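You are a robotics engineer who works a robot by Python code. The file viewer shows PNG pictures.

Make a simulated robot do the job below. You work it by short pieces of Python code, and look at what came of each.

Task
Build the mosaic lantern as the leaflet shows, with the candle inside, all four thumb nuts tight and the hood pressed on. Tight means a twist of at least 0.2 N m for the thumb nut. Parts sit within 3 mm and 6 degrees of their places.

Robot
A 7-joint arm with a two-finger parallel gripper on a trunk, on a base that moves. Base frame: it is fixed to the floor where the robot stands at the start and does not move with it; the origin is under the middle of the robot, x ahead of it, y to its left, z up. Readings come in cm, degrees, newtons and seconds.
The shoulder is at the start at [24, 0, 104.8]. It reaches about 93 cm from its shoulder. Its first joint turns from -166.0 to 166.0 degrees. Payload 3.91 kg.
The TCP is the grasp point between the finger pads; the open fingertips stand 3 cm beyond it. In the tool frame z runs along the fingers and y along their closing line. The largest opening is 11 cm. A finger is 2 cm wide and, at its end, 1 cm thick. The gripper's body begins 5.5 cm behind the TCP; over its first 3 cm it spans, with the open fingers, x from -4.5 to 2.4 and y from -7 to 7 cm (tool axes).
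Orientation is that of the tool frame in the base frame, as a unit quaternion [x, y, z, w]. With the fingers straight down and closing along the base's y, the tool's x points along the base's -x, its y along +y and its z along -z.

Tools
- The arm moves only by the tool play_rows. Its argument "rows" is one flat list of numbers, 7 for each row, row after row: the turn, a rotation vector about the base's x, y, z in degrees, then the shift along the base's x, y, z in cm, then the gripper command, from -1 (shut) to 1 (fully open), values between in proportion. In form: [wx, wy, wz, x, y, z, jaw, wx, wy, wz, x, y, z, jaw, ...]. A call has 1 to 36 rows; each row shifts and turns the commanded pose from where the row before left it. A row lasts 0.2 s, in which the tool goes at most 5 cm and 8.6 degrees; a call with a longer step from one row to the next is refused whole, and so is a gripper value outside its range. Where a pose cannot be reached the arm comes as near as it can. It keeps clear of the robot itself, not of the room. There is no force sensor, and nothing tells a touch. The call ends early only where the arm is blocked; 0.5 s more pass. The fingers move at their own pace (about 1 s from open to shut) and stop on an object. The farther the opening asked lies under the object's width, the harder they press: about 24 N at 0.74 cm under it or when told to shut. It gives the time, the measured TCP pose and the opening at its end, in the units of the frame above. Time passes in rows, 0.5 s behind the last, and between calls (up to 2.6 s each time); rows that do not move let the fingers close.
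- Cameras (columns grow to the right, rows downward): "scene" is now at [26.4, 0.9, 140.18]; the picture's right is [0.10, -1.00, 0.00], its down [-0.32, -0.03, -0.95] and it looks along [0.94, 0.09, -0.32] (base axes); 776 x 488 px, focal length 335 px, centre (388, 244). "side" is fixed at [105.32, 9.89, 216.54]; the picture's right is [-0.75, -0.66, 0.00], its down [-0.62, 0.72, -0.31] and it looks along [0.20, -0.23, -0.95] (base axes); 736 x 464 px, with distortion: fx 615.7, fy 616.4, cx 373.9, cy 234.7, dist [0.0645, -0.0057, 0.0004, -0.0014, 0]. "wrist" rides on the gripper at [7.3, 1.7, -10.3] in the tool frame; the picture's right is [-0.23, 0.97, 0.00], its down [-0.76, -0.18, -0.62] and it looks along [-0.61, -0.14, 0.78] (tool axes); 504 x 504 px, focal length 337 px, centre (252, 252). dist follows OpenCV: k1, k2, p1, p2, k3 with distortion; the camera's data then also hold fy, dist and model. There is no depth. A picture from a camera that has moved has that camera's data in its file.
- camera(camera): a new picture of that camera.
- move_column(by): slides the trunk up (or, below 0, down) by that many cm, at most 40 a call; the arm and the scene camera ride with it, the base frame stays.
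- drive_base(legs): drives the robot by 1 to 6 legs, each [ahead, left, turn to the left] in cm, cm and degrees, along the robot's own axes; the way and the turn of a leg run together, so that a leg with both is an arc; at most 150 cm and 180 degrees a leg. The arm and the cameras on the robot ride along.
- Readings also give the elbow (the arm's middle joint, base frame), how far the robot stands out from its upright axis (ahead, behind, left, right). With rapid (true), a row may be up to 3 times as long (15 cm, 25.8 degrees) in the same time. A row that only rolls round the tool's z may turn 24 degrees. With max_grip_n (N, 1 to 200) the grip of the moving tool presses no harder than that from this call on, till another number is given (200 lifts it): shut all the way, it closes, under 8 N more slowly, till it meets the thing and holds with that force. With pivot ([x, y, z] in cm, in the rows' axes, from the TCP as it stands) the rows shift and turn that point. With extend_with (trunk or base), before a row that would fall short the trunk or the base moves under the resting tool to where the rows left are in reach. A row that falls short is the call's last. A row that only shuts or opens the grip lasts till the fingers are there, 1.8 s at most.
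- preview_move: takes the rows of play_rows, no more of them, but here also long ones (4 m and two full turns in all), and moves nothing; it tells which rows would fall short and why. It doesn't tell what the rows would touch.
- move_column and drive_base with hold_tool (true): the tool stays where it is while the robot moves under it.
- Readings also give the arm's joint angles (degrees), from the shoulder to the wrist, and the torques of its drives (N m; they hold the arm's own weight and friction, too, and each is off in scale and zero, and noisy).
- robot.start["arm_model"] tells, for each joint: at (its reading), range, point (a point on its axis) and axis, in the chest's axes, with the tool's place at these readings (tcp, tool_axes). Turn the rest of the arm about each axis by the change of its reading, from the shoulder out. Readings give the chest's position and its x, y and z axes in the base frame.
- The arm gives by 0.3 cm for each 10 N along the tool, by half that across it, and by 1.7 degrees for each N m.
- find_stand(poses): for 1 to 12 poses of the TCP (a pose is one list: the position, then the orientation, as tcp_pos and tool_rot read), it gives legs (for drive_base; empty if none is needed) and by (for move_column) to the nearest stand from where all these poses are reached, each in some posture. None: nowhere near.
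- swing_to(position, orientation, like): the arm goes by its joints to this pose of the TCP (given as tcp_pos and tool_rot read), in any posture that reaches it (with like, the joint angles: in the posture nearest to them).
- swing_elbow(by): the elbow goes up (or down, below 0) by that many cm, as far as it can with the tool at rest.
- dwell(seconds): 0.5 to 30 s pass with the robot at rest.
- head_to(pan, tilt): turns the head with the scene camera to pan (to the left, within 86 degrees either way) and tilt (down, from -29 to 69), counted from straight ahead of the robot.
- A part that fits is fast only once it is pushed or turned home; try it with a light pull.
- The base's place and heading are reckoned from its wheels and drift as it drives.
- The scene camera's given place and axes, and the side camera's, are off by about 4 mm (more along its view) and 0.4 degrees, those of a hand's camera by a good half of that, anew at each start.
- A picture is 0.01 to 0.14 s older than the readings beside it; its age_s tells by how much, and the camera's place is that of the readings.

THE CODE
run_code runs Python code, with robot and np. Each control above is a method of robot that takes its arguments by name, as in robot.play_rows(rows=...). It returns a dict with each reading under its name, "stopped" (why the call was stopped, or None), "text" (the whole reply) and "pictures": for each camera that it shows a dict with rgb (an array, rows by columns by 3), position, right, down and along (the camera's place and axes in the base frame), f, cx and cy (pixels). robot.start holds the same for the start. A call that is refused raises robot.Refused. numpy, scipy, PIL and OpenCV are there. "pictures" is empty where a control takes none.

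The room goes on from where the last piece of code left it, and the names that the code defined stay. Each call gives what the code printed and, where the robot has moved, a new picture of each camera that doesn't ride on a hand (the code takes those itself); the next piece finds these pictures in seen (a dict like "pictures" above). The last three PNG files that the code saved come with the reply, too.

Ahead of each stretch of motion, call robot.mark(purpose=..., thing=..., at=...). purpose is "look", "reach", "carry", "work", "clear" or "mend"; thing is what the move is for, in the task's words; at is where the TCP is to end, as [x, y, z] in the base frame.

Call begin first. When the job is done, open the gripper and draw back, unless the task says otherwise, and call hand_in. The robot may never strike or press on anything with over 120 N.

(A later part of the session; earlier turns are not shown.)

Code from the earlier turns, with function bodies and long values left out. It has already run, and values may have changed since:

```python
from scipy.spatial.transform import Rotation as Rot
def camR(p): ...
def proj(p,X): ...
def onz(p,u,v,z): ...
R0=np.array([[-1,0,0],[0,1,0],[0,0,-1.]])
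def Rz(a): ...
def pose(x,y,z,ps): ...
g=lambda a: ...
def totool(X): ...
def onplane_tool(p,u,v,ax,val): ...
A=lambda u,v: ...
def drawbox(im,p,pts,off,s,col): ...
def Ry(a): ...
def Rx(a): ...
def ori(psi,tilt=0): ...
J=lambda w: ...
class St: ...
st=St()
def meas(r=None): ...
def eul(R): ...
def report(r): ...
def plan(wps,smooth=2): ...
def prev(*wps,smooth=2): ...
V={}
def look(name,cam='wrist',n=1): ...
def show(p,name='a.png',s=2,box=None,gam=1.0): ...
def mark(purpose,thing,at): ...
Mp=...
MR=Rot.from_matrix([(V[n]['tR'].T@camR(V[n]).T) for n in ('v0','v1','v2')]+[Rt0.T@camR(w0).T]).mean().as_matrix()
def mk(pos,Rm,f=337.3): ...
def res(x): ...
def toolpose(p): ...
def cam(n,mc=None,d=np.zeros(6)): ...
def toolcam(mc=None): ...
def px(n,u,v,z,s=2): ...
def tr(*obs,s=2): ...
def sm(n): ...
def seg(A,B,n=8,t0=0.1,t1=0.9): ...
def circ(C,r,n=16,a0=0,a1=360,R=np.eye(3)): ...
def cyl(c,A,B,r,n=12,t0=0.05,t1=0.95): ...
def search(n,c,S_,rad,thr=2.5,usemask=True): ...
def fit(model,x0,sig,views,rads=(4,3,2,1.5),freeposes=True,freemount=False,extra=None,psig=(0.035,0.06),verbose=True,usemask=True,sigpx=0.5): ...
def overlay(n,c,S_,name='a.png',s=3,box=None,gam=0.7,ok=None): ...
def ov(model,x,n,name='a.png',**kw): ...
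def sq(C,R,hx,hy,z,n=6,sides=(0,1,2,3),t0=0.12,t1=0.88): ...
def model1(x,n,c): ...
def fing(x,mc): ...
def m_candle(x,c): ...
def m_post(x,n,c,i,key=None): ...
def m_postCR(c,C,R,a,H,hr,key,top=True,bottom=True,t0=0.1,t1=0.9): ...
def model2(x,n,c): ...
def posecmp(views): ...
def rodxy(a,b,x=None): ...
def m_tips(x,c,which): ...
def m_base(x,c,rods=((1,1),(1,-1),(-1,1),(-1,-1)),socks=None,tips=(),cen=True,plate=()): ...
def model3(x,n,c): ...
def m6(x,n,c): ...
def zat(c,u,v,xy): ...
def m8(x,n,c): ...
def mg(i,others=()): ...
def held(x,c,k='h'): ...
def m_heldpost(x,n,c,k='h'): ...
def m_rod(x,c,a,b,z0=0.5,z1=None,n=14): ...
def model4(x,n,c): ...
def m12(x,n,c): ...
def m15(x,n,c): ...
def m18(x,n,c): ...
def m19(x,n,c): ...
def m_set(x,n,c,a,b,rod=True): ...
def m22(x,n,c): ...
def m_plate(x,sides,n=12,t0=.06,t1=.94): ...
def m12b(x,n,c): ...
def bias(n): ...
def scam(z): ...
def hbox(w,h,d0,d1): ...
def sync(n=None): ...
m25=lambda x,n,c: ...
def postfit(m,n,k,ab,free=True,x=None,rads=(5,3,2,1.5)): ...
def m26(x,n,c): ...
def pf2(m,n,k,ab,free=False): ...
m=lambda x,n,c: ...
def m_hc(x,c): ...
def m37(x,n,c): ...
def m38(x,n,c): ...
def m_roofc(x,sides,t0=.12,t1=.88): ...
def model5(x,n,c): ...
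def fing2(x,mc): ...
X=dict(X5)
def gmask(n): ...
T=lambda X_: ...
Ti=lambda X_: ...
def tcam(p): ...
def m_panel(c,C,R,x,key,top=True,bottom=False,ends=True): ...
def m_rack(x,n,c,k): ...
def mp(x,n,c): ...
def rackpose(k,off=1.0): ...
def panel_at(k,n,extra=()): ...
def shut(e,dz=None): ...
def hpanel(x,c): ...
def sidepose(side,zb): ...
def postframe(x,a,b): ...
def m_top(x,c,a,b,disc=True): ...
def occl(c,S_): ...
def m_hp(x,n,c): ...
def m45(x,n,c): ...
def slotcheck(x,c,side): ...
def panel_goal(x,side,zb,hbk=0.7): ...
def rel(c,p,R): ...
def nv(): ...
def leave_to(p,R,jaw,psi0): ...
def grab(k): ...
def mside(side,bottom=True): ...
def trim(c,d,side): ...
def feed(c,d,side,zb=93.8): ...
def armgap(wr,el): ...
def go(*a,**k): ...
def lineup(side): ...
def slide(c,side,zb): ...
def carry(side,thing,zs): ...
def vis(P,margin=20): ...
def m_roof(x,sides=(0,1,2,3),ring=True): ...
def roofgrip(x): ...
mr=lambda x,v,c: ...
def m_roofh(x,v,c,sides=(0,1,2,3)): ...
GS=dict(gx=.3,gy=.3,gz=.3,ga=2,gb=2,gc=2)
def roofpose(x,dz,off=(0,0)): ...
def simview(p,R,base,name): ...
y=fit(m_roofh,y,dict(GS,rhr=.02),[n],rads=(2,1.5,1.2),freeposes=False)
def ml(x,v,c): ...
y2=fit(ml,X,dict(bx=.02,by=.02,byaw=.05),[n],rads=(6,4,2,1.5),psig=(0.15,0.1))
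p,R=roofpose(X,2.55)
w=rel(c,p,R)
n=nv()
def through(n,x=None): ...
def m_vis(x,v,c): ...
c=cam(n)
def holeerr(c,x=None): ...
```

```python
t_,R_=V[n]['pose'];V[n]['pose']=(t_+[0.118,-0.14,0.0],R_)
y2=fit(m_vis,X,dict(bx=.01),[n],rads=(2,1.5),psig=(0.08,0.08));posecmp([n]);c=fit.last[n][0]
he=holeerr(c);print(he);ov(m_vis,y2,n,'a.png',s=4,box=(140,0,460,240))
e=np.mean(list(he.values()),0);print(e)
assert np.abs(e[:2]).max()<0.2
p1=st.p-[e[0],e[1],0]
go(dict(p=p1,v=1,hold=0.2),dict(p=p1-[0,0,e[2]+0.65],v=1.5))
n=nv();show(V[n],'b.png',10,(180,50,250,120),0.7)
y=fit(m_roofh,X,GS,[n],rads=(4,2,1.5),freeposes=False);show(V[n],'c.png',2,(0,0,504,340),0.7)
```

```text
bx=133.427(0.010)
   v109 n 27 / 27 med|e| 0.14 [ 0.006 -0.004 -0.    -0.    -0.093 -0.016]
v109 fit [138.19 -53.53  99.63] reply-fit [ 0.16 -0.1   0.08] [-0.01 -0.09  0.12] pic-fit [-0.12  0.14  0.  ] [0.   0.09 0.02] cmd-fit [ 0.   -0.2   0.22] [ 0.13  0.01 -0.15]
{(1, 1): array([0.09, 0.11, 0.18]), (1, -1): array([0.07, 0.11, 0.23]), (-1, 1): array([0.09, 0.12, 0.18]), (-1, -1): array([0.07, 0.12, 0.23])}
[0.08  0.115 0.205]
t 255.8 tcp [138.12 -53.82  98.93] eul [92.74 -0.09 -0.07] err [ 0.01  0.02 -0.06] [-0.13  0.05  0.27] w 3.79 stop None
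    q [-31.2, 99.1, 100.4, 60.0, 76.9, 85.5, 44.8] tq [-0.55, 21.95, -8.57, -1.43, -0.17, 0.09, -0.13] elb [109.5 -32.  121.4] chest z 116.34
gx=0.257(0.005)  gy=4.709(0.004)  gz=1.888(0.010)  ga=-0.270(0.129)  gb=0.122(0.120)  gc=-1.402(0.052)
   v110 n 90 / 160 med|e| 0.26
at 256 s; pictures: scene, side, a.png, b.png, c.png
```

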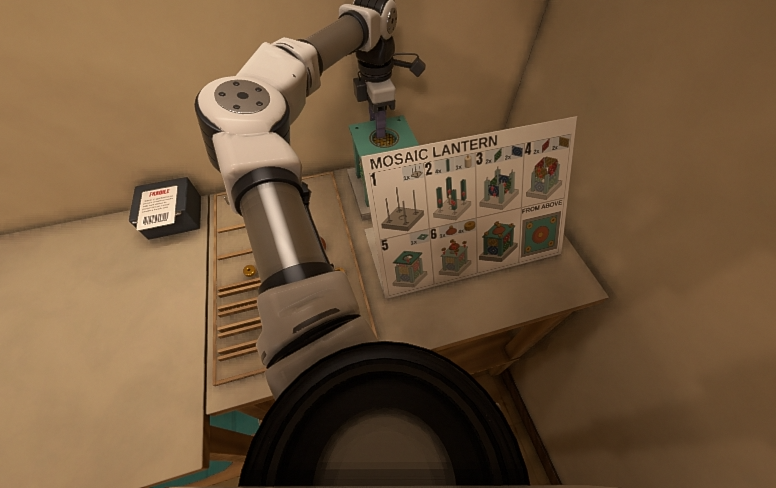

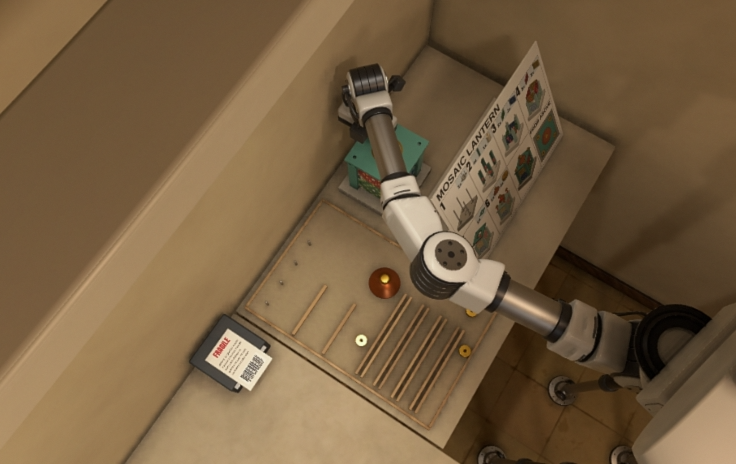

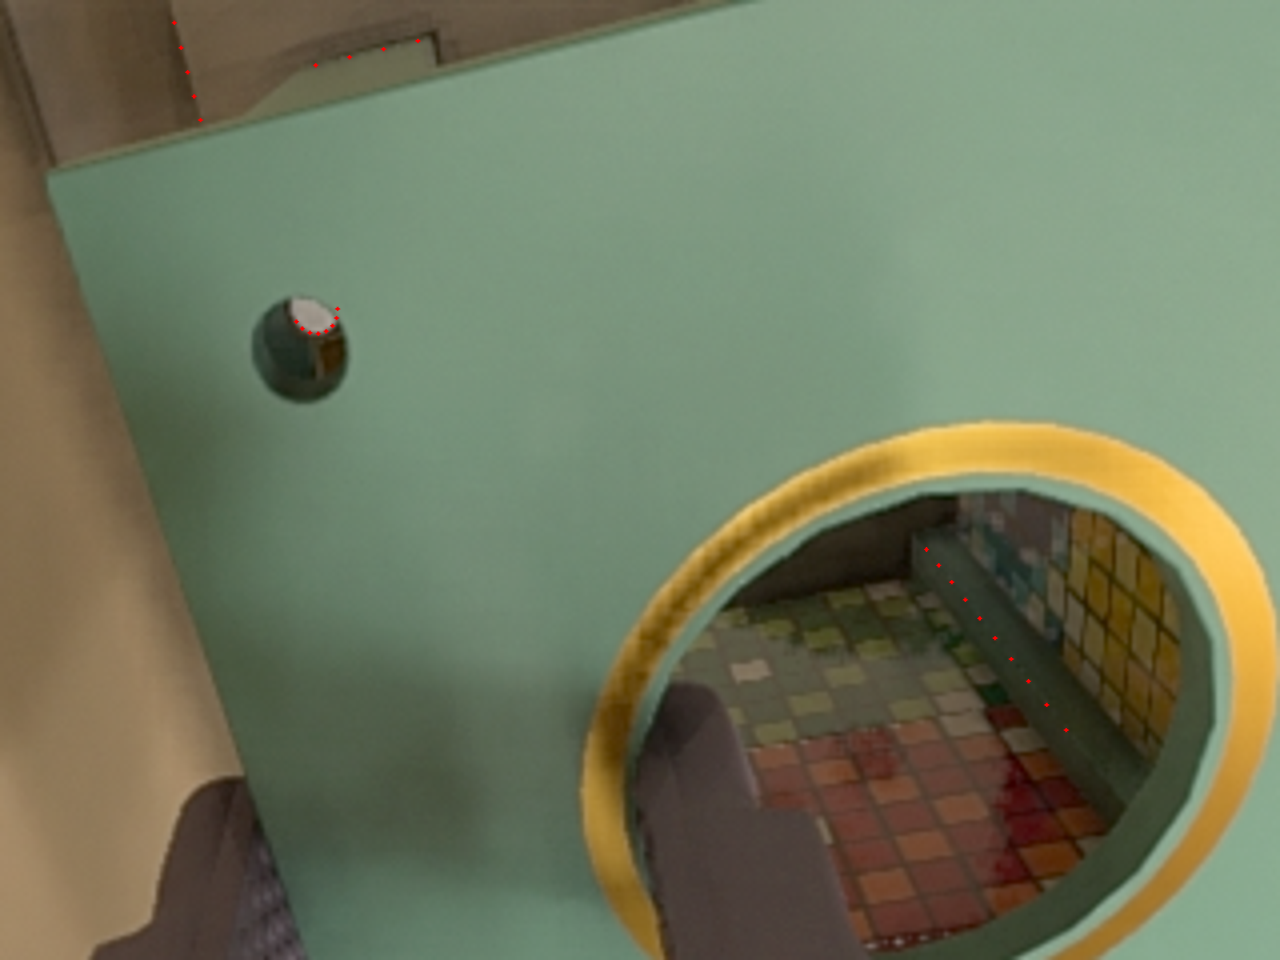

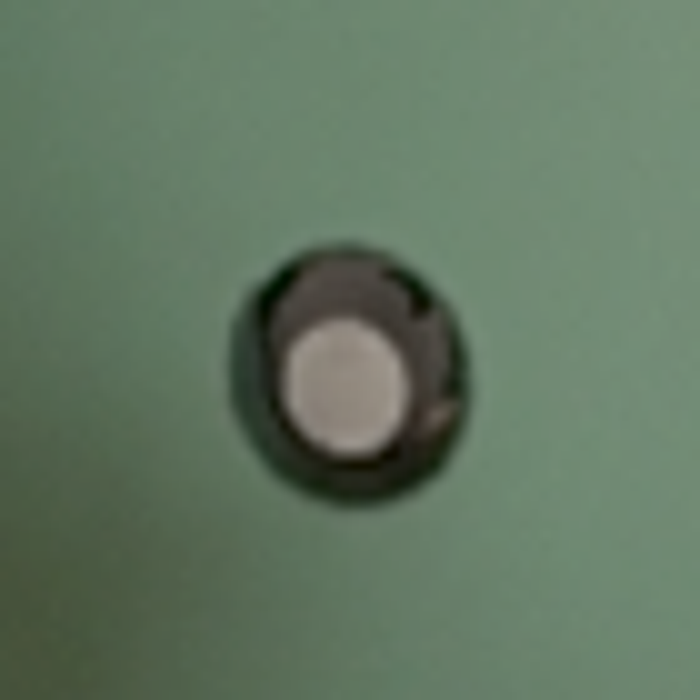

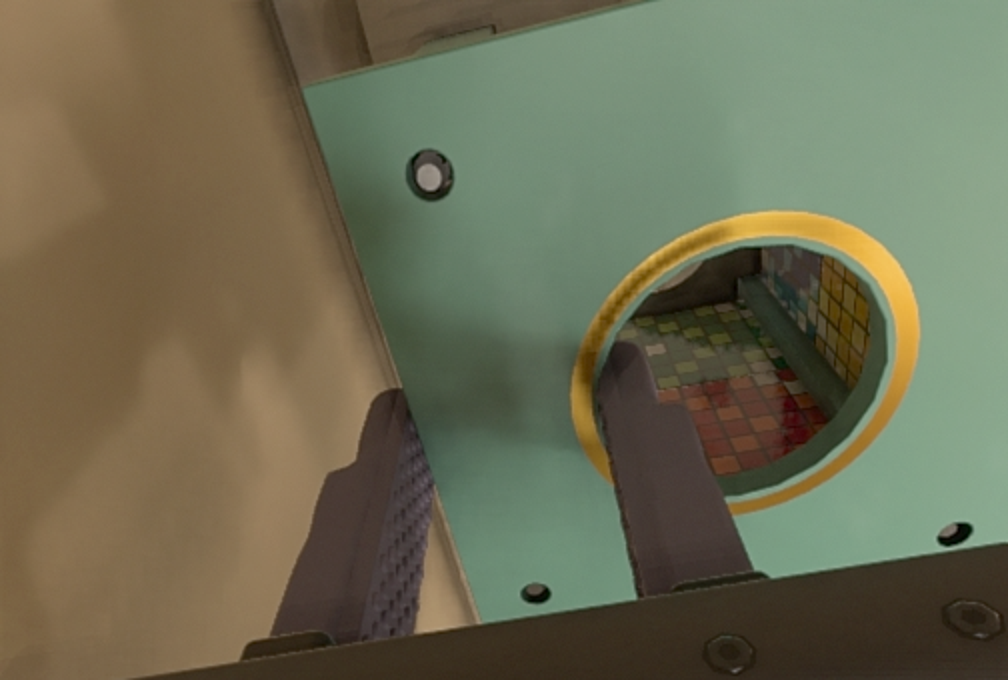

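```python
go(dict(p=st.p+[0,0.04,-1.55],v=2.5))
n=nv();show(V[n],'a.png',2,(0,0,504,340),0.7)
y=fit(m_roofh,X,GS,[n],rads=(4,2,1.5),freeposes=False)
print(holeerr(cam(n),y))
for j in robot.start['arm_model']['joints'] if 'joints' in robot.start['arm_model'] else robot.start['arm_model']: print(j)
```

```text
t 257.1 tcp [138.09 -53.76  97.39] eul [92.74 -0.1  -0.23] err [-0.02  0.05 -0.05] [-0.14 -0.11  0.27] w 3.79 stop None
    q [-31.4, 98.0, 101.0, 60.4, 77.6, 84.2, 44.7] tq [-0.76, 22.27, -8.66, -0.82, -0.22, 0.07, -0.19] elb [109.3 -32.  120.4] chest z 116.34
gx=0.258(0.005)  gy=4.717(0.005)  gz=1.890(0.010)  ga=-0.042(0.155)  gb=-0.331(0.159)  gc=-1.410(0.058)
   v111 n 87 / 160 med|e| 0.28 
{(1, 1): array([-0.05,  0.18, -2.18]), (1, -1): array([-0.07,  0.18, -2.16]), (-1, 1): array([-0.05,  0.21, -2.25]), (-1, -1): array([-0.07,  0.2 , -2.24])}
at
range
point
axis
slides
tcp
tool_axes
at 257 s; pictures: scene, side, a.png
```

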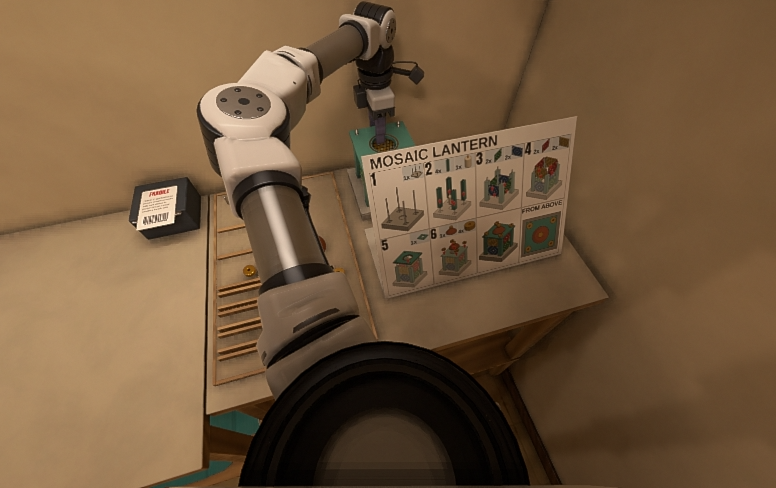

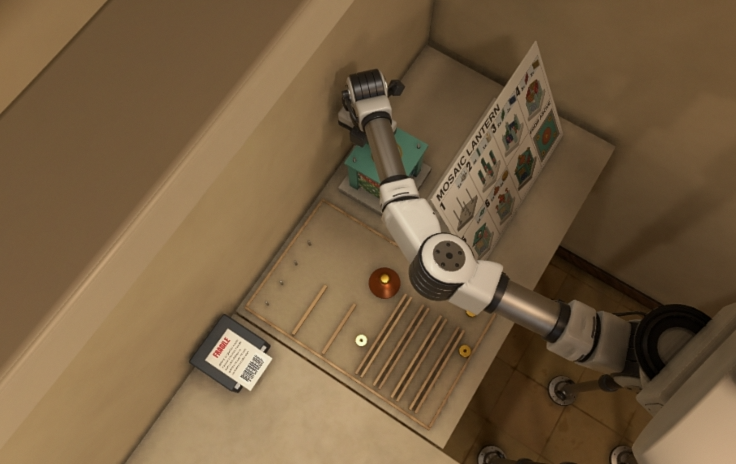

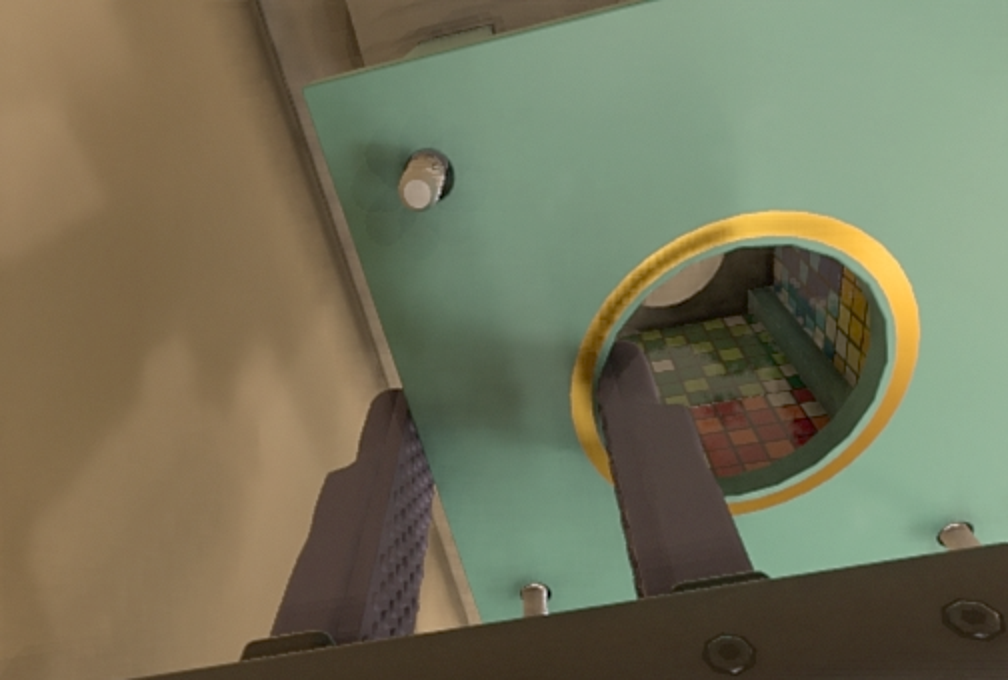

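```python
def mth(x,v,c):
    Rr=c['R']@R0.T@Rz(-90)@Rot.from_rotvec(np.radians([x['ga'],x['gb'],x['gc']])).as_matrix();C=c['t']+c['R']@[x['gx'],x['gy'],x['gz']]
    return circ(C-x['rth']*Rr[:,2],x['rcr'],16,110,185,R=Rr)
y3=fit(mth,X,dict(rth=.3),['v107','v108','v109'],rads=(5,3,1.5),freeposes=False);ov(mth,y3,'v108','a.png',s=6,box=(280,100,470,270))
print(robot.start['arm_model']['range'])
NUT=dict(A=(111.33,-38.11),B=(100.4,-38.2),C=(97.12,-29.86),D=(117.18,-19.41))
for k,v in NUT.items(): print(k,[a for a in vis([*v,81.7]) if a[1]<30])
```

```text
rth=0.776(0.006)
   v107 n 16 / 16 med|e| 0.23 
   v108 n 16 / 16 med|e| 0.28 
   v109 n 16 / 16 med|e| 0.34 
[[-164.0, 164.0], [-66.0, 124.0], [-147.0, 147.0], [2.0, 147.0], [-164.0, 164.0], [-115.0, 115.0], [-172.0, 172.0]]
A [('v52', 18.5, [52.0, 25.0], 90), ('v53', 18.5, [53.0, 25.0], 90)]
B []
C [('v51', 22.6, [383.0, 114.0], 90), ('v52', 19.1, [404.0, 143.0], 90), ('v53', 19.2, [405.0, 143.0], 90), ('v59', 24.1, [461.0, 95.0], 90), ('v98', 21.7, [301.0, 136.0], 90), ('v99', 18.5, [314.0, 163.0], 90), ('v100', 18.2, [312.0, 161.0], 90)]
D [('v41', 25.0, [202.0, 124.0], 91), ('v42', 25.1, [201.0, 122.0], 91), ('v43', 18.7, [190.0, 172.0], 91), ('v44', 18.5, [184.0, 169.0], 91), ('v52', 28.3, [126.0, 331.0], 90), ('v53', 28.3, [127.0, 331.0], 90), ('v59', 28.8, [187.0, 283.0], 90), ('v60', 26.0, [181.0, 319.0], 90), ('v61', 26.2, [181.0, 321.0], 90), ('v68', 29.7, [26.0, 184.0], 90), ('v76', 27.5, [236.0, 276.0], 91), ('v77', 25.0, [241.0, 308.0], 91), ('v78', 24.8, [237.0, 311.0], 91), ('v83', 25.6, [64.0, 172.0], 91), ('v84', 22.8, [32.0, 209.0], 91), ('v85', 22.9, [35.0, 207.0], 91), ('v91', 23.6, [130.0, 160.0], 90), ('v92', 20.2, [108.0, 192.0], 91), ('v93', 20.5, [108.0, 191.0], 91)]
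at 257 s; pictures: a.png
```

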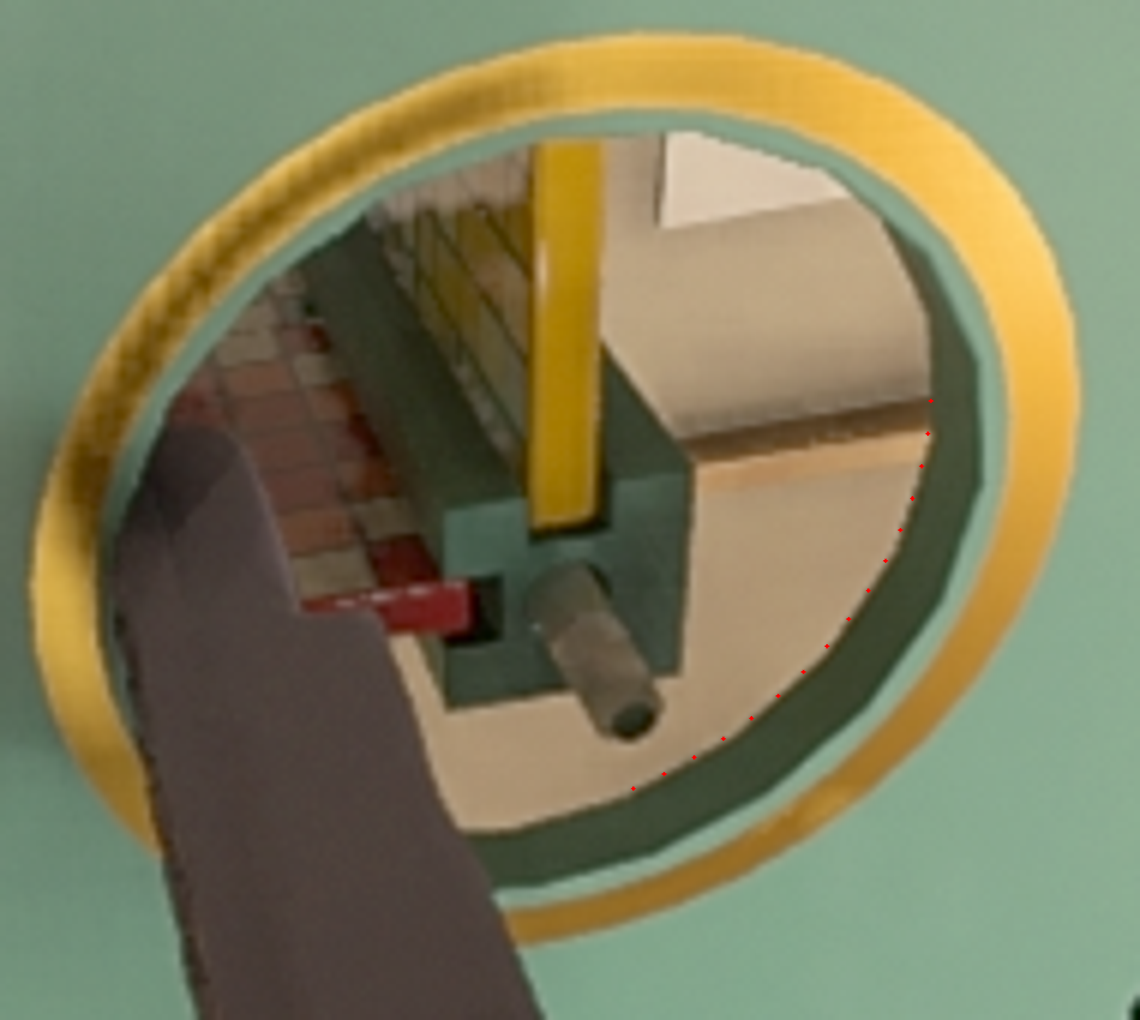

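```python
def zoomat(n,P,name,h=40,s=10,gam=0.8):
    u=proj(cam(n),P)[0];b=(int(u[0]-h),int(u[1]-h),int(u[0]+h),int(u[1]+h));show(V[n],name,s,b,gam);return b
print(zoomat('v43',[*NUT['D'],81.7],'a.png'),zoomat('v92',[*NUT['D'],81.7],'b.png'),zoomat('v99',[*NUT['C'],81.7],'c.png'))
```

```text
(149, 132, 229, 212) (67, 151, 147, 231) (274, 123, 354, 203)
at 257 s; pictures: a.png, b.png, c.png
```

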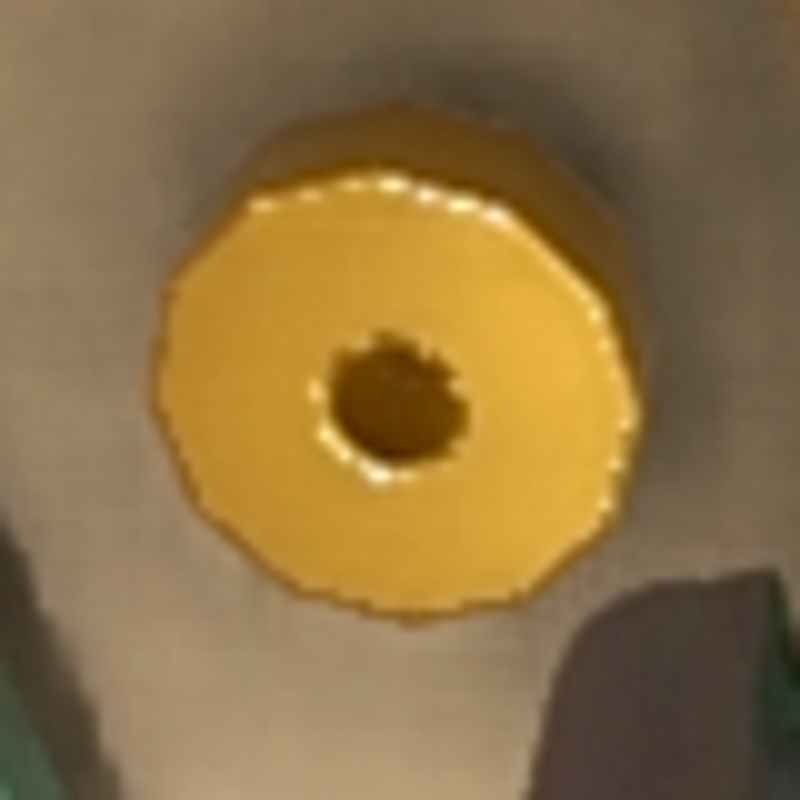

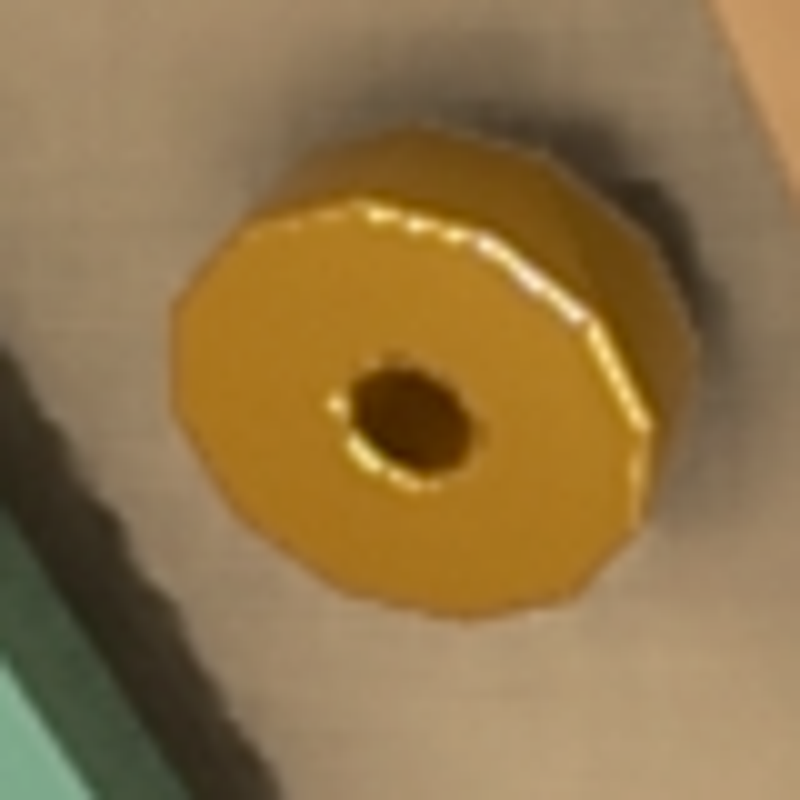

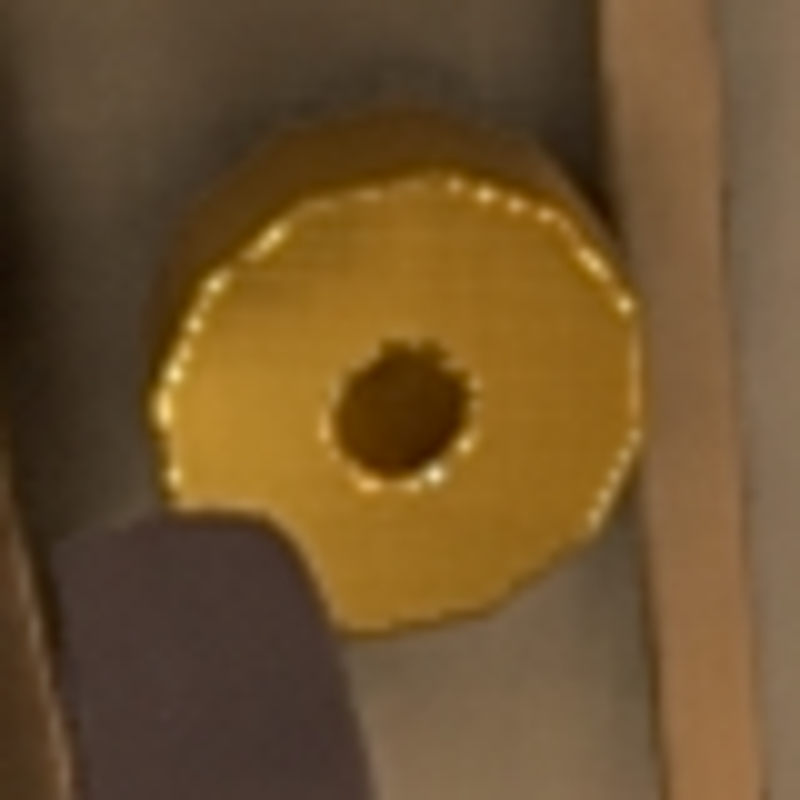

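```python
def nutgeo(C,R,x,c,hole=True,bottom=True,n=3):
    """C centre of the top face; R: flats' normals at 0,30.. deg about R's z"""
    a=np.radians(15+30*np.arange(13));P=C+(x['nr']/np.cos(np.radians(15))*np.c_[np.cos(a),np.sin(a),0*a])@R.T
    o=[seg(P[i],P[i+1],n,.2,.8) for i in range(12)]
    if hole:o.append(circ(C,x['nh'],12,R=R))
    if bottom:
        for i in range(12):
            m=(P[i]+P[i+1])/2-C;m/=np.linalg.norm(m)
            if np.dot(m,x['_cp']-C)>2.5: o.append(seg(P[i]-x['nt']*R[:,2],P[i+1]-x['nt']*R[:,2],n,.2,.8))
    return np.concatenate(o)
BOT={}
def nutgeo(C,R,x,key,c,hole=True,bottom=True,n=3):
    a=np.radians(15+30*np.arange(13));P=C+(x['nr']/np.cos(np.radians(15))*np.c_[np.cos(a),np.sin(a),0*a])@R.T
    o=[seg(P[i],P[i+1],n,.2,.8) for i in range(12)]
    if hole:o.append(circ(C,x['nh'],12,R=R))
    if bottom:
        if key not in BOT: BOT[key]=[i for i in range(12) if np.dot(((P[i]+P[i+1])/2-C)/x['nr'],c['position']-C)>4]
        for i in BOT[key]: o.append(seg(P[i]-x['nt']*R[:,2],P[i+1]-x['nt']*R[:,2],n,.2,.8))
    return np.concatenate(o)
def m_nut(x,v,c): return nutgeo(np.array([x['nx'],x['ny'],x['nz']]),Rz(x['na']),x,(v,round(x.get('nid',0))),c)
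X.update(nr=1.25,nh=0.35,nt=1.2,nz=81.7)
def nutangle(n,x,model=m_nut,key='na'):
    c=cam(n);best=[]
    for a in np.arange(-15,15,1.5):
        xx=dict(x);xx[key]=a;S_=model(xx,n,c)[:36];q,nn,ok=search(n,c,S_,2)
        e=((proj(c,S_[:,0])-q)*nn).sum(1)[ok]
        A=np.c_[nn[ok],np.ones(ok.sum())];r=e-A@np.linalg.lstsq(A,e,rcond=None)[0]
        best.append((np.mean(np.minimum(np.abs(r),0.8)),a))
    return min(best)[1],best
vs=['v41','v43','v44','v77','v84','v91','v92','v93']
x0=dict(X,nx=NUT['D'][0],ny=NUT['D'][1],na=0)
P=px('v92',2*(67+36),2*(151+20.3),81.7)-px('v92',2*(67+41),2*(151+42),81.7);print('vertex dir',np.degrees(np.arctan2(P[1],P[0])))
x0['na']=(np.degrees(np.arctan2(P[1],P[0]))-15+15)%30-15
yD=fit(m_nut,x0,dict(nx=.2,ny=.2,nz=.2,na=5,nr=.1,nh=.05,nt=.2),vs,rads=(4,2,1.5),psig=(0.07,0.08))
ov(m_nut,yD,'v92','a.png',s=10,box=(67,151,147,231))
```

```text
vertex dir -105.50589600020751
nr=1.255(0.006)  nh=0.324(0.004)  nt=0.952(0.013)  nz=81.662(0.085)  nx=117.195(0.045)  ny=-19.325(0.045)  na=0.291(0.664)
   v41 n 57 / 60 med|e| 0.38 [-0.037 -0.046  0.107 -0.016  0.001 -0.005]
   v43 n 58 / 60 med|e| 0.25 [-0.07   0.08  -0.057  0.008  0.03   0.004]
   v44 n 60 / 60 med|e| 0.23 [ 0.058 -0.167 -0.051 -0.029  0.009 -0.012]
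   v77 n 23 / 66 med|e| 0.31 [-0.047 -0.016 -0.027 -0.011  0.013  0.01 ]
   v84 n 63 / 63 med|e| 0.19 [ 0.086  0.041  0.124  0.002 -0.06   0.013]
   v91 n 63 / 63 med|e| 0.21 [-0.023  0.045 -0.05   0.007  0.029  0.009]
   v92 n 63 / 63 med|e| 0.19 [-0.009  0.002 -0.008  0.     0.009  0.   ]
   v93 n 63 / 63 med|e| 0.17 [ 0.041  0.051 -0.034  0.005  0.014  0.01 ]
at 257 s; pictures: a.png
```

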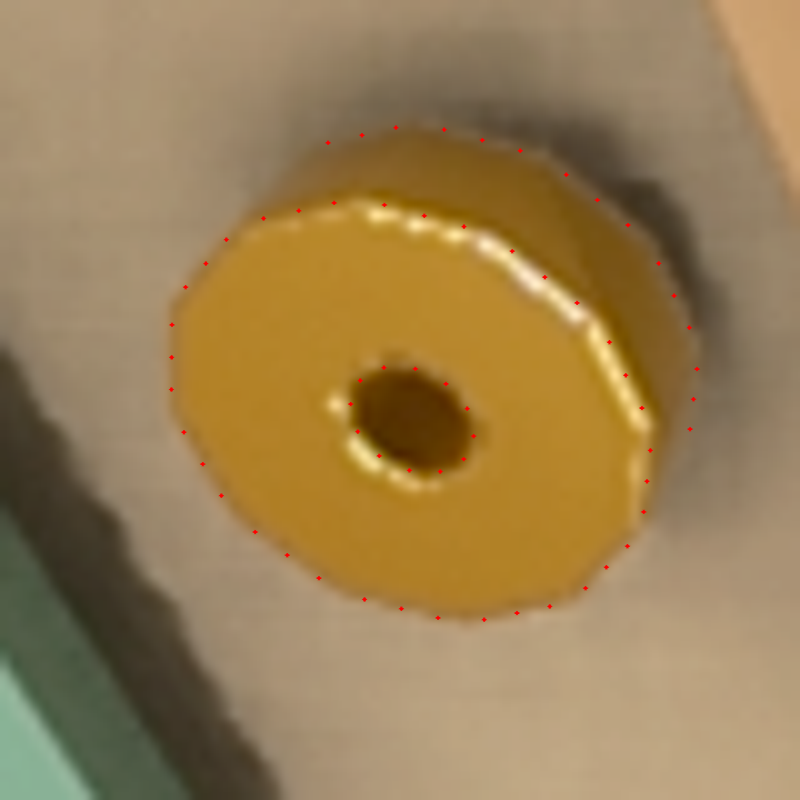

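```python
X.update(nr=1.255,nh=0.326,nt=0.96,nz=81.62)
NP={'D':dict(nx=yD['nx'],ny=yD['ny'],na=yD['na'],nid=4)}
GZ=X['nz']-1.0+0.22+2.95
def nutgrip(k,psi):
    q=NP[k];ps=q['na']+30*round((psi-q['na'])/30);return np.array([q['nx'],q['ny'],GZ]),ori(ps)
mark('clear','roof',[st.p[0],st.p[1],102])
go(dict(jaw=J(5.0),hold=0.2),smooth=1,quiet=True)
pg,Rg=nutgrip('D',180);print(pg,eul(Rg))
mark('reach','thumb nut',pg)
wps=[dict(p=[st.p[0],st.p[1],101.8],v=10),dict(p=[131.5,-44,102.5],R=ori(103),v=18),dict(p=[121,-25,93],R=ori(168),jaw=J(3.8),v=20),dict(p=pg+[0,0,4.5],R=Rg,v=16),dict(p=pg+[0,0,3.2],v=4)]
prev(*wps)
go(*wps)
n=nv();show(V[n],'a.png',2,None,0.7)
y=fit(m_nut,dict(X,**NP['D']),dict(nx=.1,ny=.1,nz=.03,na=3),[n],rads=(6,4,2,1.5),psig=(0.1,0.08));posecmp([n]);u=proj(cam(n),[y['nx'],y['ny'],y['nz']])[0].astype(int);ov(m_nut,y,n,'b.png',s=8,box=(u[0]-50,u[1]-50,u[0]+50,u[1]+50))
```

```text
[117.195 -19.325  83.79 ] [-179.709   -0.       0.   ]
19 every row is in reach
t 262.2 tcp [117.2  -19.33  87.07] eul [-179.44   -0.11    0.12] err [ 0.01 -0.    0.08] [-0.12 -0.11  0.27] w 3.81 stop None
    q [-87.9, 103.6, 114.3, 107.9, 83.4, 63.0, -31.1] tq [-0.3, 14.96, -7.94, -0.91, -0.07, 0.08, -0.24] elb [ 87.6  -5.8 123.3] chest z 116.48
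nz=81.607(0.029)  nx=117.059(0.072)  ny=-19.331(0.071)  na=0.451(1.468)
   v112 n 60 / 60 med|e| 0.31 [0.136 0.006 0.143 0.004 0.001 0.   ]
v112 fit [117.03 -19.21  87.09] reply-fit [ 0.17 -0.12 -0.02] [ 0.05 -0.14  0.08] pic-fit [-0.14 -0.01 -0.14] [-0. -0. -0.] cmd-fit [ 0.17 -0.12 -0.1 ] [ 0.17 -0.03 -0.19]
at 262 s; pictures: scene, side, a.png, b.png
```

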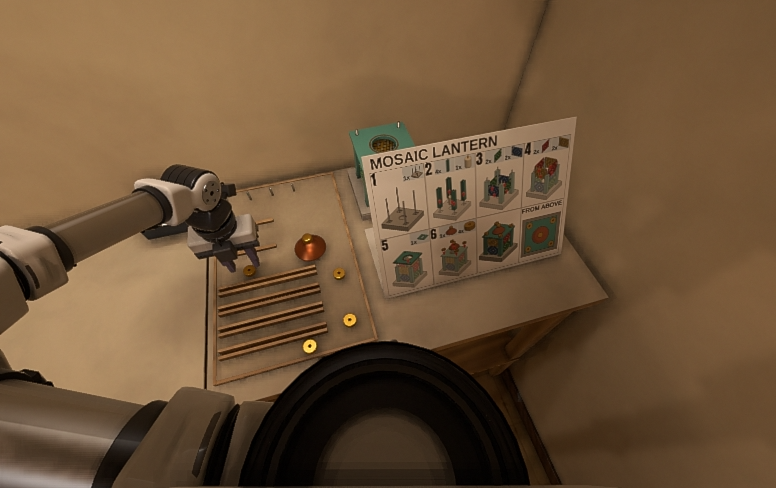

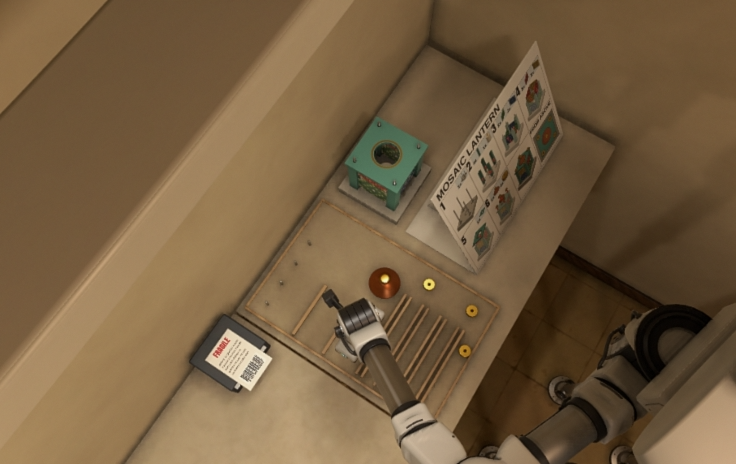

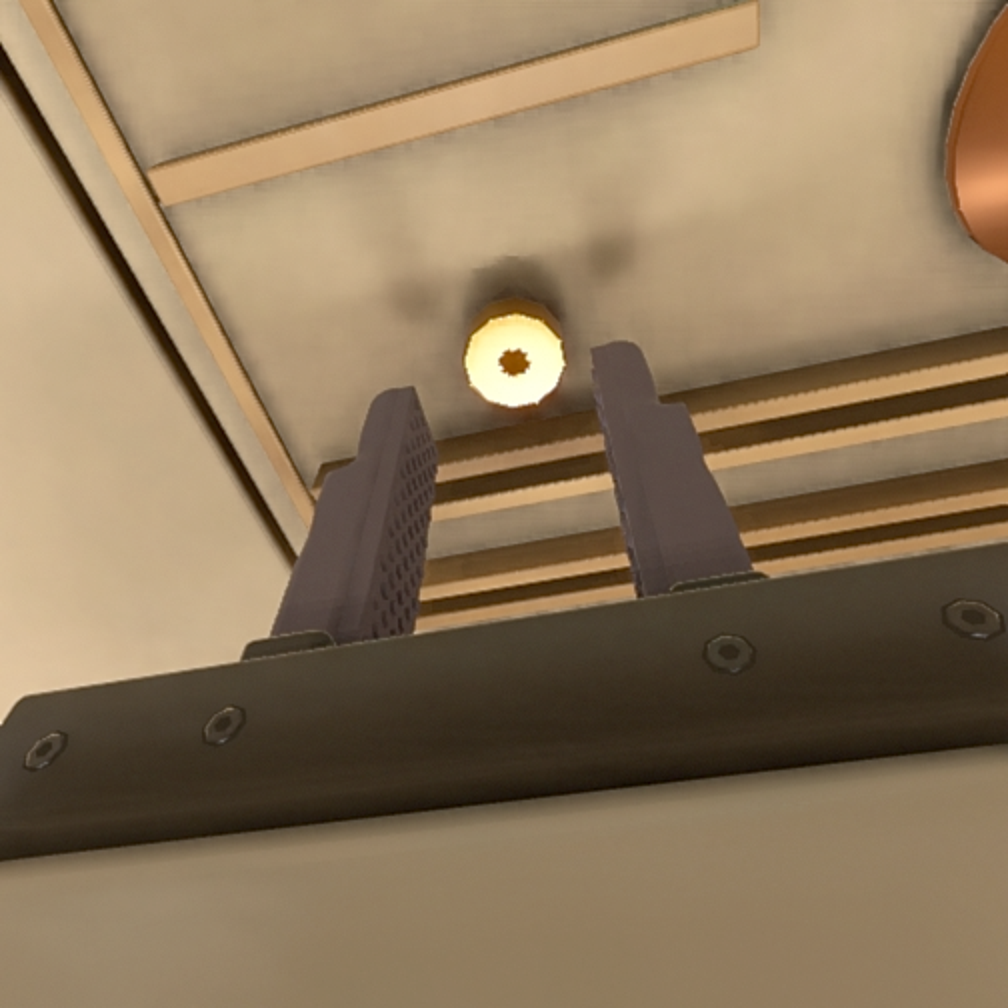

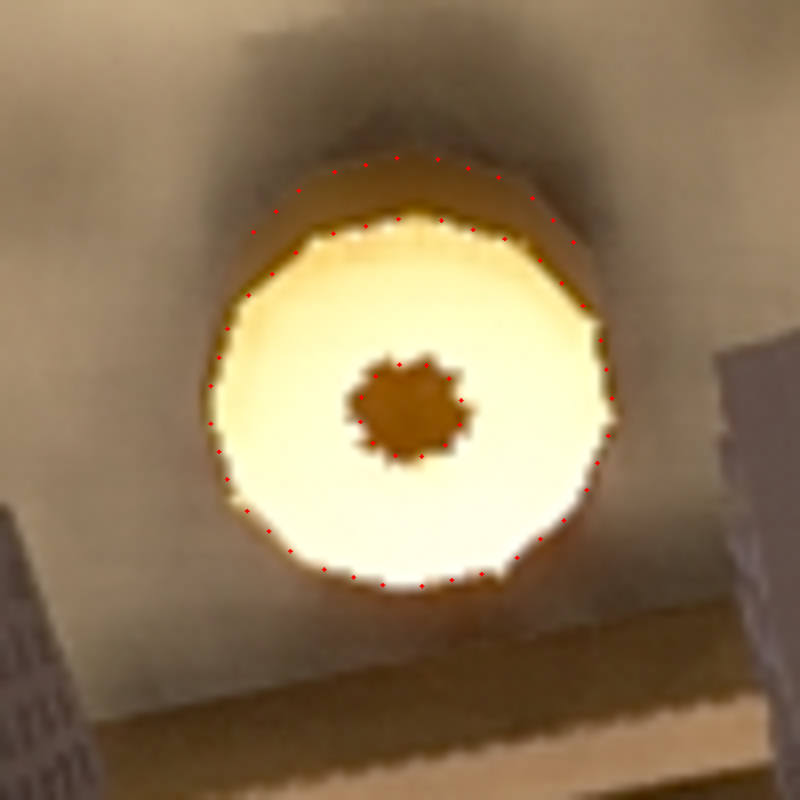

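```python
for i in list(range(84,113)):
    p=V['v%d'%i];Rc=Rot.from_matrix(camR(p).T@MR.T).as_matrix();pc=p['position']-Rc@Mp
    print(i,(pc-p['tp']).round(2),(p['tp']-p['cmd'][0]).round(2),round(eul(Rc)[0]),p['tp'].round(0))
r=robot.camera(camera='wrist');print(r['text']);print({k:v for k,v in r['pictures']['wrist'].items() if k!='rgb'})
```

```text
84 [-0.09  0.26 -0.36] [0.01 0.04 0.16] 91 [105. -19.  88.]
85 [-0.1   0.23 -0.17] [0.01 0.06 0.11] 91 [105. -19.  88.]
86 [ 0.03 -0.1  -0.  ] [ 0.1   0.16 -0.28] 0 [132. -49. 105.]
87 [ 0.17 -0.03 -0.03] [-0.06  0.02 -0.17] 0 [132. -49. 103.]
88 [-0.08 -0.   -0.14] [ 0.14 -0.01 -0.06] 0 [132. -49. 103.]
89 [ 0.04  0.06 -0.11] [ 0.01 -0.05 -0.11] 0 [132. -49. 102.]
90 [-0.04 -0.18  0.08] [0.13 0.11 0.06] 1 [132. -49.  96.]
91 [-0.09  0.25 -0.08] [0.06 0.03 0.04] 90 [109. -19.  92.]
92 [-0.11  0.16 -0.24] [ 0.09 -0.    0.13] 91 [109. -19.  88.]
93 [-0.18  0.18 -0.08] [-0.07 -0.03  0.12] 91 [109. -19.  88.]
94 [-0.14  0.26 -0.19] [0.18 0.02 0.11] 91 [139. -55. 105.]
95 [-0.09  0.2  -0.05] [ 0.18  0.1  -0.05] 91 [139. -55. 103.]
96 [-0.3   0.41 -0.02] [ 0.26  0.   -0.11] 91 [139. -55. 102.]
97 [-0.16  0.13 -0.05] [0.17 0.15 0.01] 91 [139. -55.  96.]
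98 [-0.15  0.41 -0.09] [-0.12 -0.26 -0.09] 90 [100. -30.  92.]
99 [-0.07  0.21 -0.11] [-0.18 -0.21  0.05] 90 [100. -30.  88.]
100 [-0.25  0.38 -0.07] [-0.1  -0.24  0.06] 90 [100. -30.  88.]
101 [-0.05  0.24 -0.08] [-0.15  0.07 -0.1 ] 92 [128. -55. 105.]
102 [-0.09  0.25 -0.  ] [-0.01  0.02  0.02] 92 [129. -55. 103.]
103 [-0.11  0.29 -0.11] [ 0.    0.02 -0.  ] 92 [129. -55. 103.]
104 [-0.24  0.22 -0.07] [ 0.05  0.07 -0.09] 92 [129. -55. 101.]
105 [-0.16  0.16  0.11] [-0.08 -0.05 -0.08] 91 [128. -56.  96.]
106 [-0.29  0.06 -0.29] [0.26 0.16 0.08] 91 [132. -18.  88.]
107 [-0.16  0.2  -0.1 ] [ 0.06  0.08 -0.01] 91 [131. -19.  84.]
108 [-0.23  0.15 -0.05] [-0.08  0.12  0.08] 93 [135. -52. 101.]
109 [-0.28  0.24 -0.08] [ 0.15  0.1  -0.13] 93 [138. -54. 100.]
110 [-0.11  0.06 -0.  ] [ 0.01  0.02 -0.06] 93 [138. -54.  99.]
111 [-0.03  0.3  -0.17] [-0.02  0.05 -0.05] 93 [138. -54.  97.]
112 [-0.31  0.12 -0.13] [ 0.01 -0.    0.08] -180 [117. -19.  87.]
taken
{'position': array([126.48,  -3.14,  97.34]), 'right': array([-0.084, -0.997,  0.002]), 'down': array([-0.779,  0.067,  0.623]), 'along': array([-0.621,  0.051, -0.782]), 'f': 337.3, 'cx': 252.0, 'cy': 252.0, 'age_s': 0.041}
at 262 s; pictures: none, as the robot has not moved
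```

```python
am=robot.start['arm_model'];print(np.array(am['tool_axes'])@(np.array(am['point'][6])-np.array(am['tcp'])),np.array(am['tool_axes'])@np.array(am['axis'][6]), np.array(am['tool_axes']).T@(np.array(am['point'][6])-np.array(am['tcp'])))
def toolpose(p):
    Rc=Rot.from_matrix(camR(p).T@MR.T).as_matrix();pc=p['position']-Rc@Mp
    return (pc+p['tp'])/2,Rot.from_matrix([Rc,p['tR']]).mean().as_matrix()
c=fit.last[n][0]
AX=np.array([0.08,0.03,0])     # roll axis in the camera-fitted tool frame
want=np.array([y['nx'],y['ny'],y['nz']-1.0+0.22+2.95])-c['R']@AX
d=want-c['t'];print('move',d)
```

```text
[  0.     -0.003 -13.5  ] [0. 0. 1.] [  0.     -0.003 -13.5  ]
move [-0.051 -0.096 -3.311]
at 262 s; pictures: none, as the robot has not moved
```

```python
go(dict(p=st.p+d+[0.03,0.04,0.05],jaw=J(3.2),v=5),quiet=True)
go(dict(jaw=J(2.55),hold=0.3),dict(jaw=-1,hold=0.2),dict(hold=0.3),smooth=1)
n=nv();show(V[n],'a.png',2,(0,0,504,340),0.7)
def m_nuth(x,v,c):
    Rn=c['R']@R0.T@Rot.from_rotvec(np.radians([x['ka'],x['kb'],x['kc']])).as_matrix();C=c['t']+c['R']@[x['kx'],x['ky'],x['kz']]
    return nutgeo(C,Rn,x,('hand',),c)
X.update(kx=0.08,ky=0.03,kz=2.17,ka=0,kb=0,kc=0)
KS=dict(kx=.2,ky=.2,kz=.15,ka=0.5,kb=0.5,kc=2)
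y=fit(m_nuth,X,KS,[n],rads=(6,4,2,1.5),freeposes=False);ov(m_nuth,y,n,'b.png',s=8,box=(200,160,310,270))
```

```text
t 265.2 tcp [117.21 -19.53  83.8 ] eul [-179.44   -0.      0.  ] err [ 0.04 -0.15  0.07] [0.   0.   0.27] w 2.34 stop None
    q [-86.4, 100.9, 117.4, 106.6, 86.6, 60.9, -32.2] tq [-0.66, 15.39, -7.57, 0.09, -0.12, 0.05, -0.23] elb [ 88.4  -5.8 121.6] chest z 116.48
kx=0.164(0.031)  ky=-0.032(0.011)  kz=2.005(0.052)  ka=0.176(0.468)  kb=0.286(0.428)  kc=-1.455(1.441)
   v113 n 46 / 60 med|e| 0.45
at 265 s; pictures: scene, side, a.png, b.png
```

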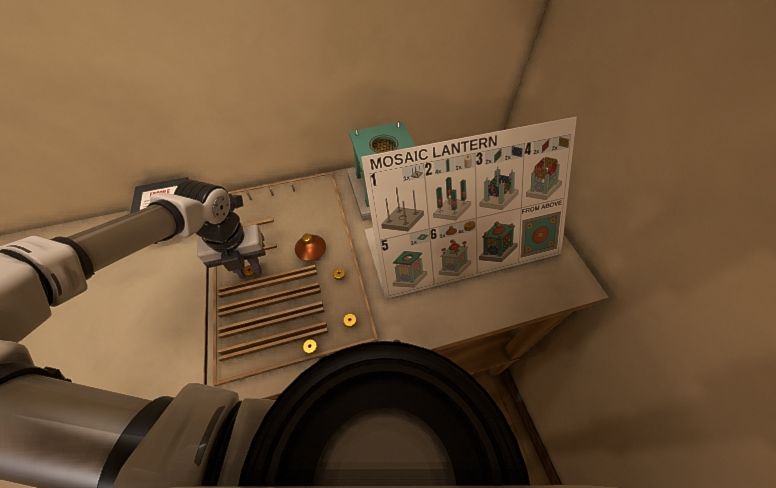

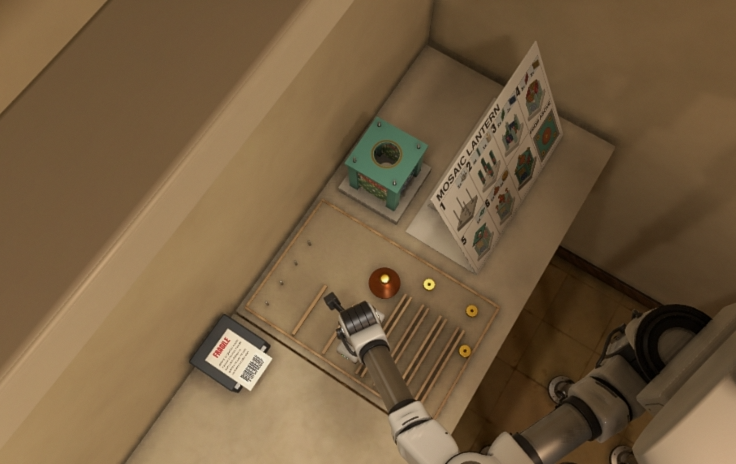

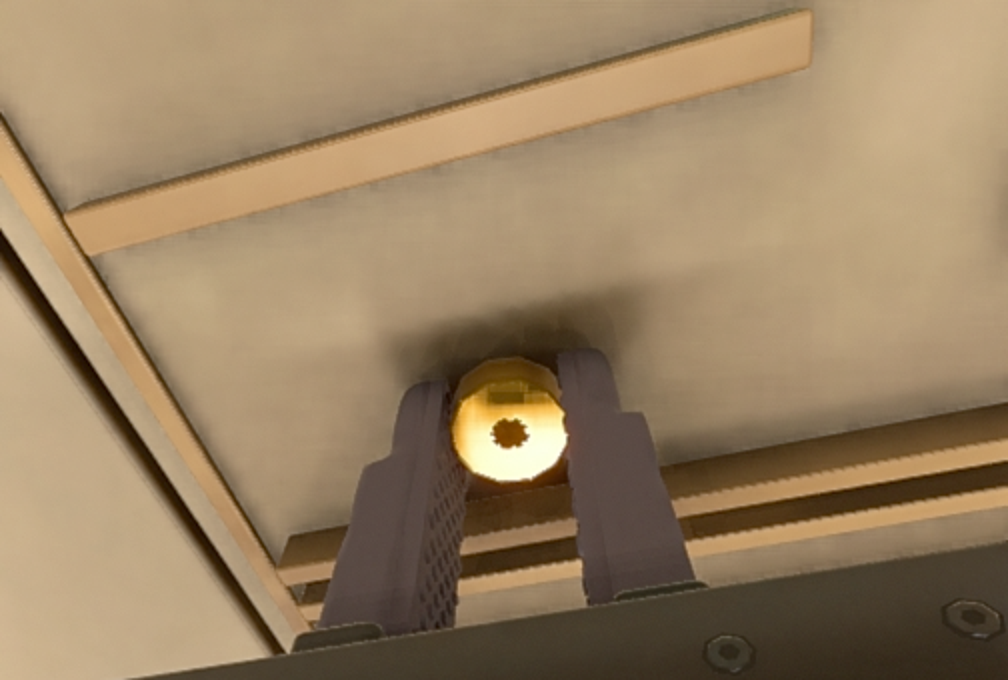

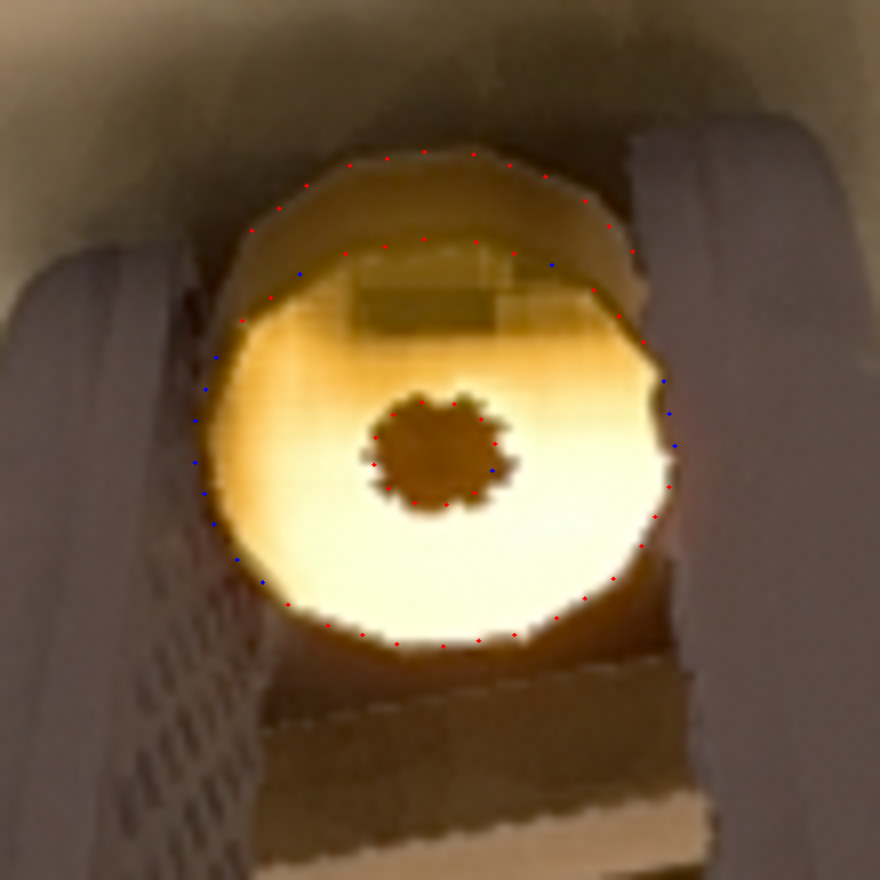

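```python
X.update(kx=0.11,ky=-0.01,kz=2.09,ka=0,kb=0,kc=0)
def nutpose(x,a,b,psi,h):
    """tool pose with the held nut's underside h above the rod's tip"""
    R=ori(psi);C=np.r_[rodxy(a,b,x),x['bz']+x['rt']+h+1.0]
    return C-R@[x['kx'],x['ky'],x['kz']],R
p,R=nutpose(X,-1,1,285,3.0);print(p)
mark('carry','thumb nut',nutpose(X,-1,1,285,0)[0])
wps=[dict(p=st.p+[0,0,2.5],v=8),dict(p=[120,-26,94],R=ori(210),v=18),dict(p=[126.5,-42,103.3],R=ori(270),v=18),dict(p=p+[0,0.5,0.4],R=R,v=16),dict(p=p,v=2.5)]
prev(*wps)
go(*wps)
n=nv();show(V[n],'a.png',2,(0,0,504,340),0.7)
y=fit(m_nuth,X,KS,[n],rads=(4,2,1.5),freeposes=False);ov(m_nuth,y,n,'b.png',s=8,box=(200,130,310,270))
```

```text
[128.356 -49.339 102.819]
18 every row is in reach
t 269.3 tcp [128.48 -49.37 102.9 ] eul [-74.97  -0.32   0.06] err [ 0.13 -0.03  0.08] [0.32 0.02 0.03] w 2.34 stop None
    q [-48.3, 111.1, 101.2, 90.2, 68.6, 79.7, -157.9] tq [-0.62, 16.44, -8.9, -2.69, -0.08, 0.13, -0.13] elb [104.4 -22.9 128.8] chest z 116.44
kx=0.107(0.026)  ky=-0.017(0.008)  kz=2.057(0.044)  ka=-0.056(0.451)  kb=0.178(0.426)  kc=-3.194(1.363)
   v114 n 49 / 60 med|e| 0.24
at 269 s; pictures: scene, side, a.png, b.png
```

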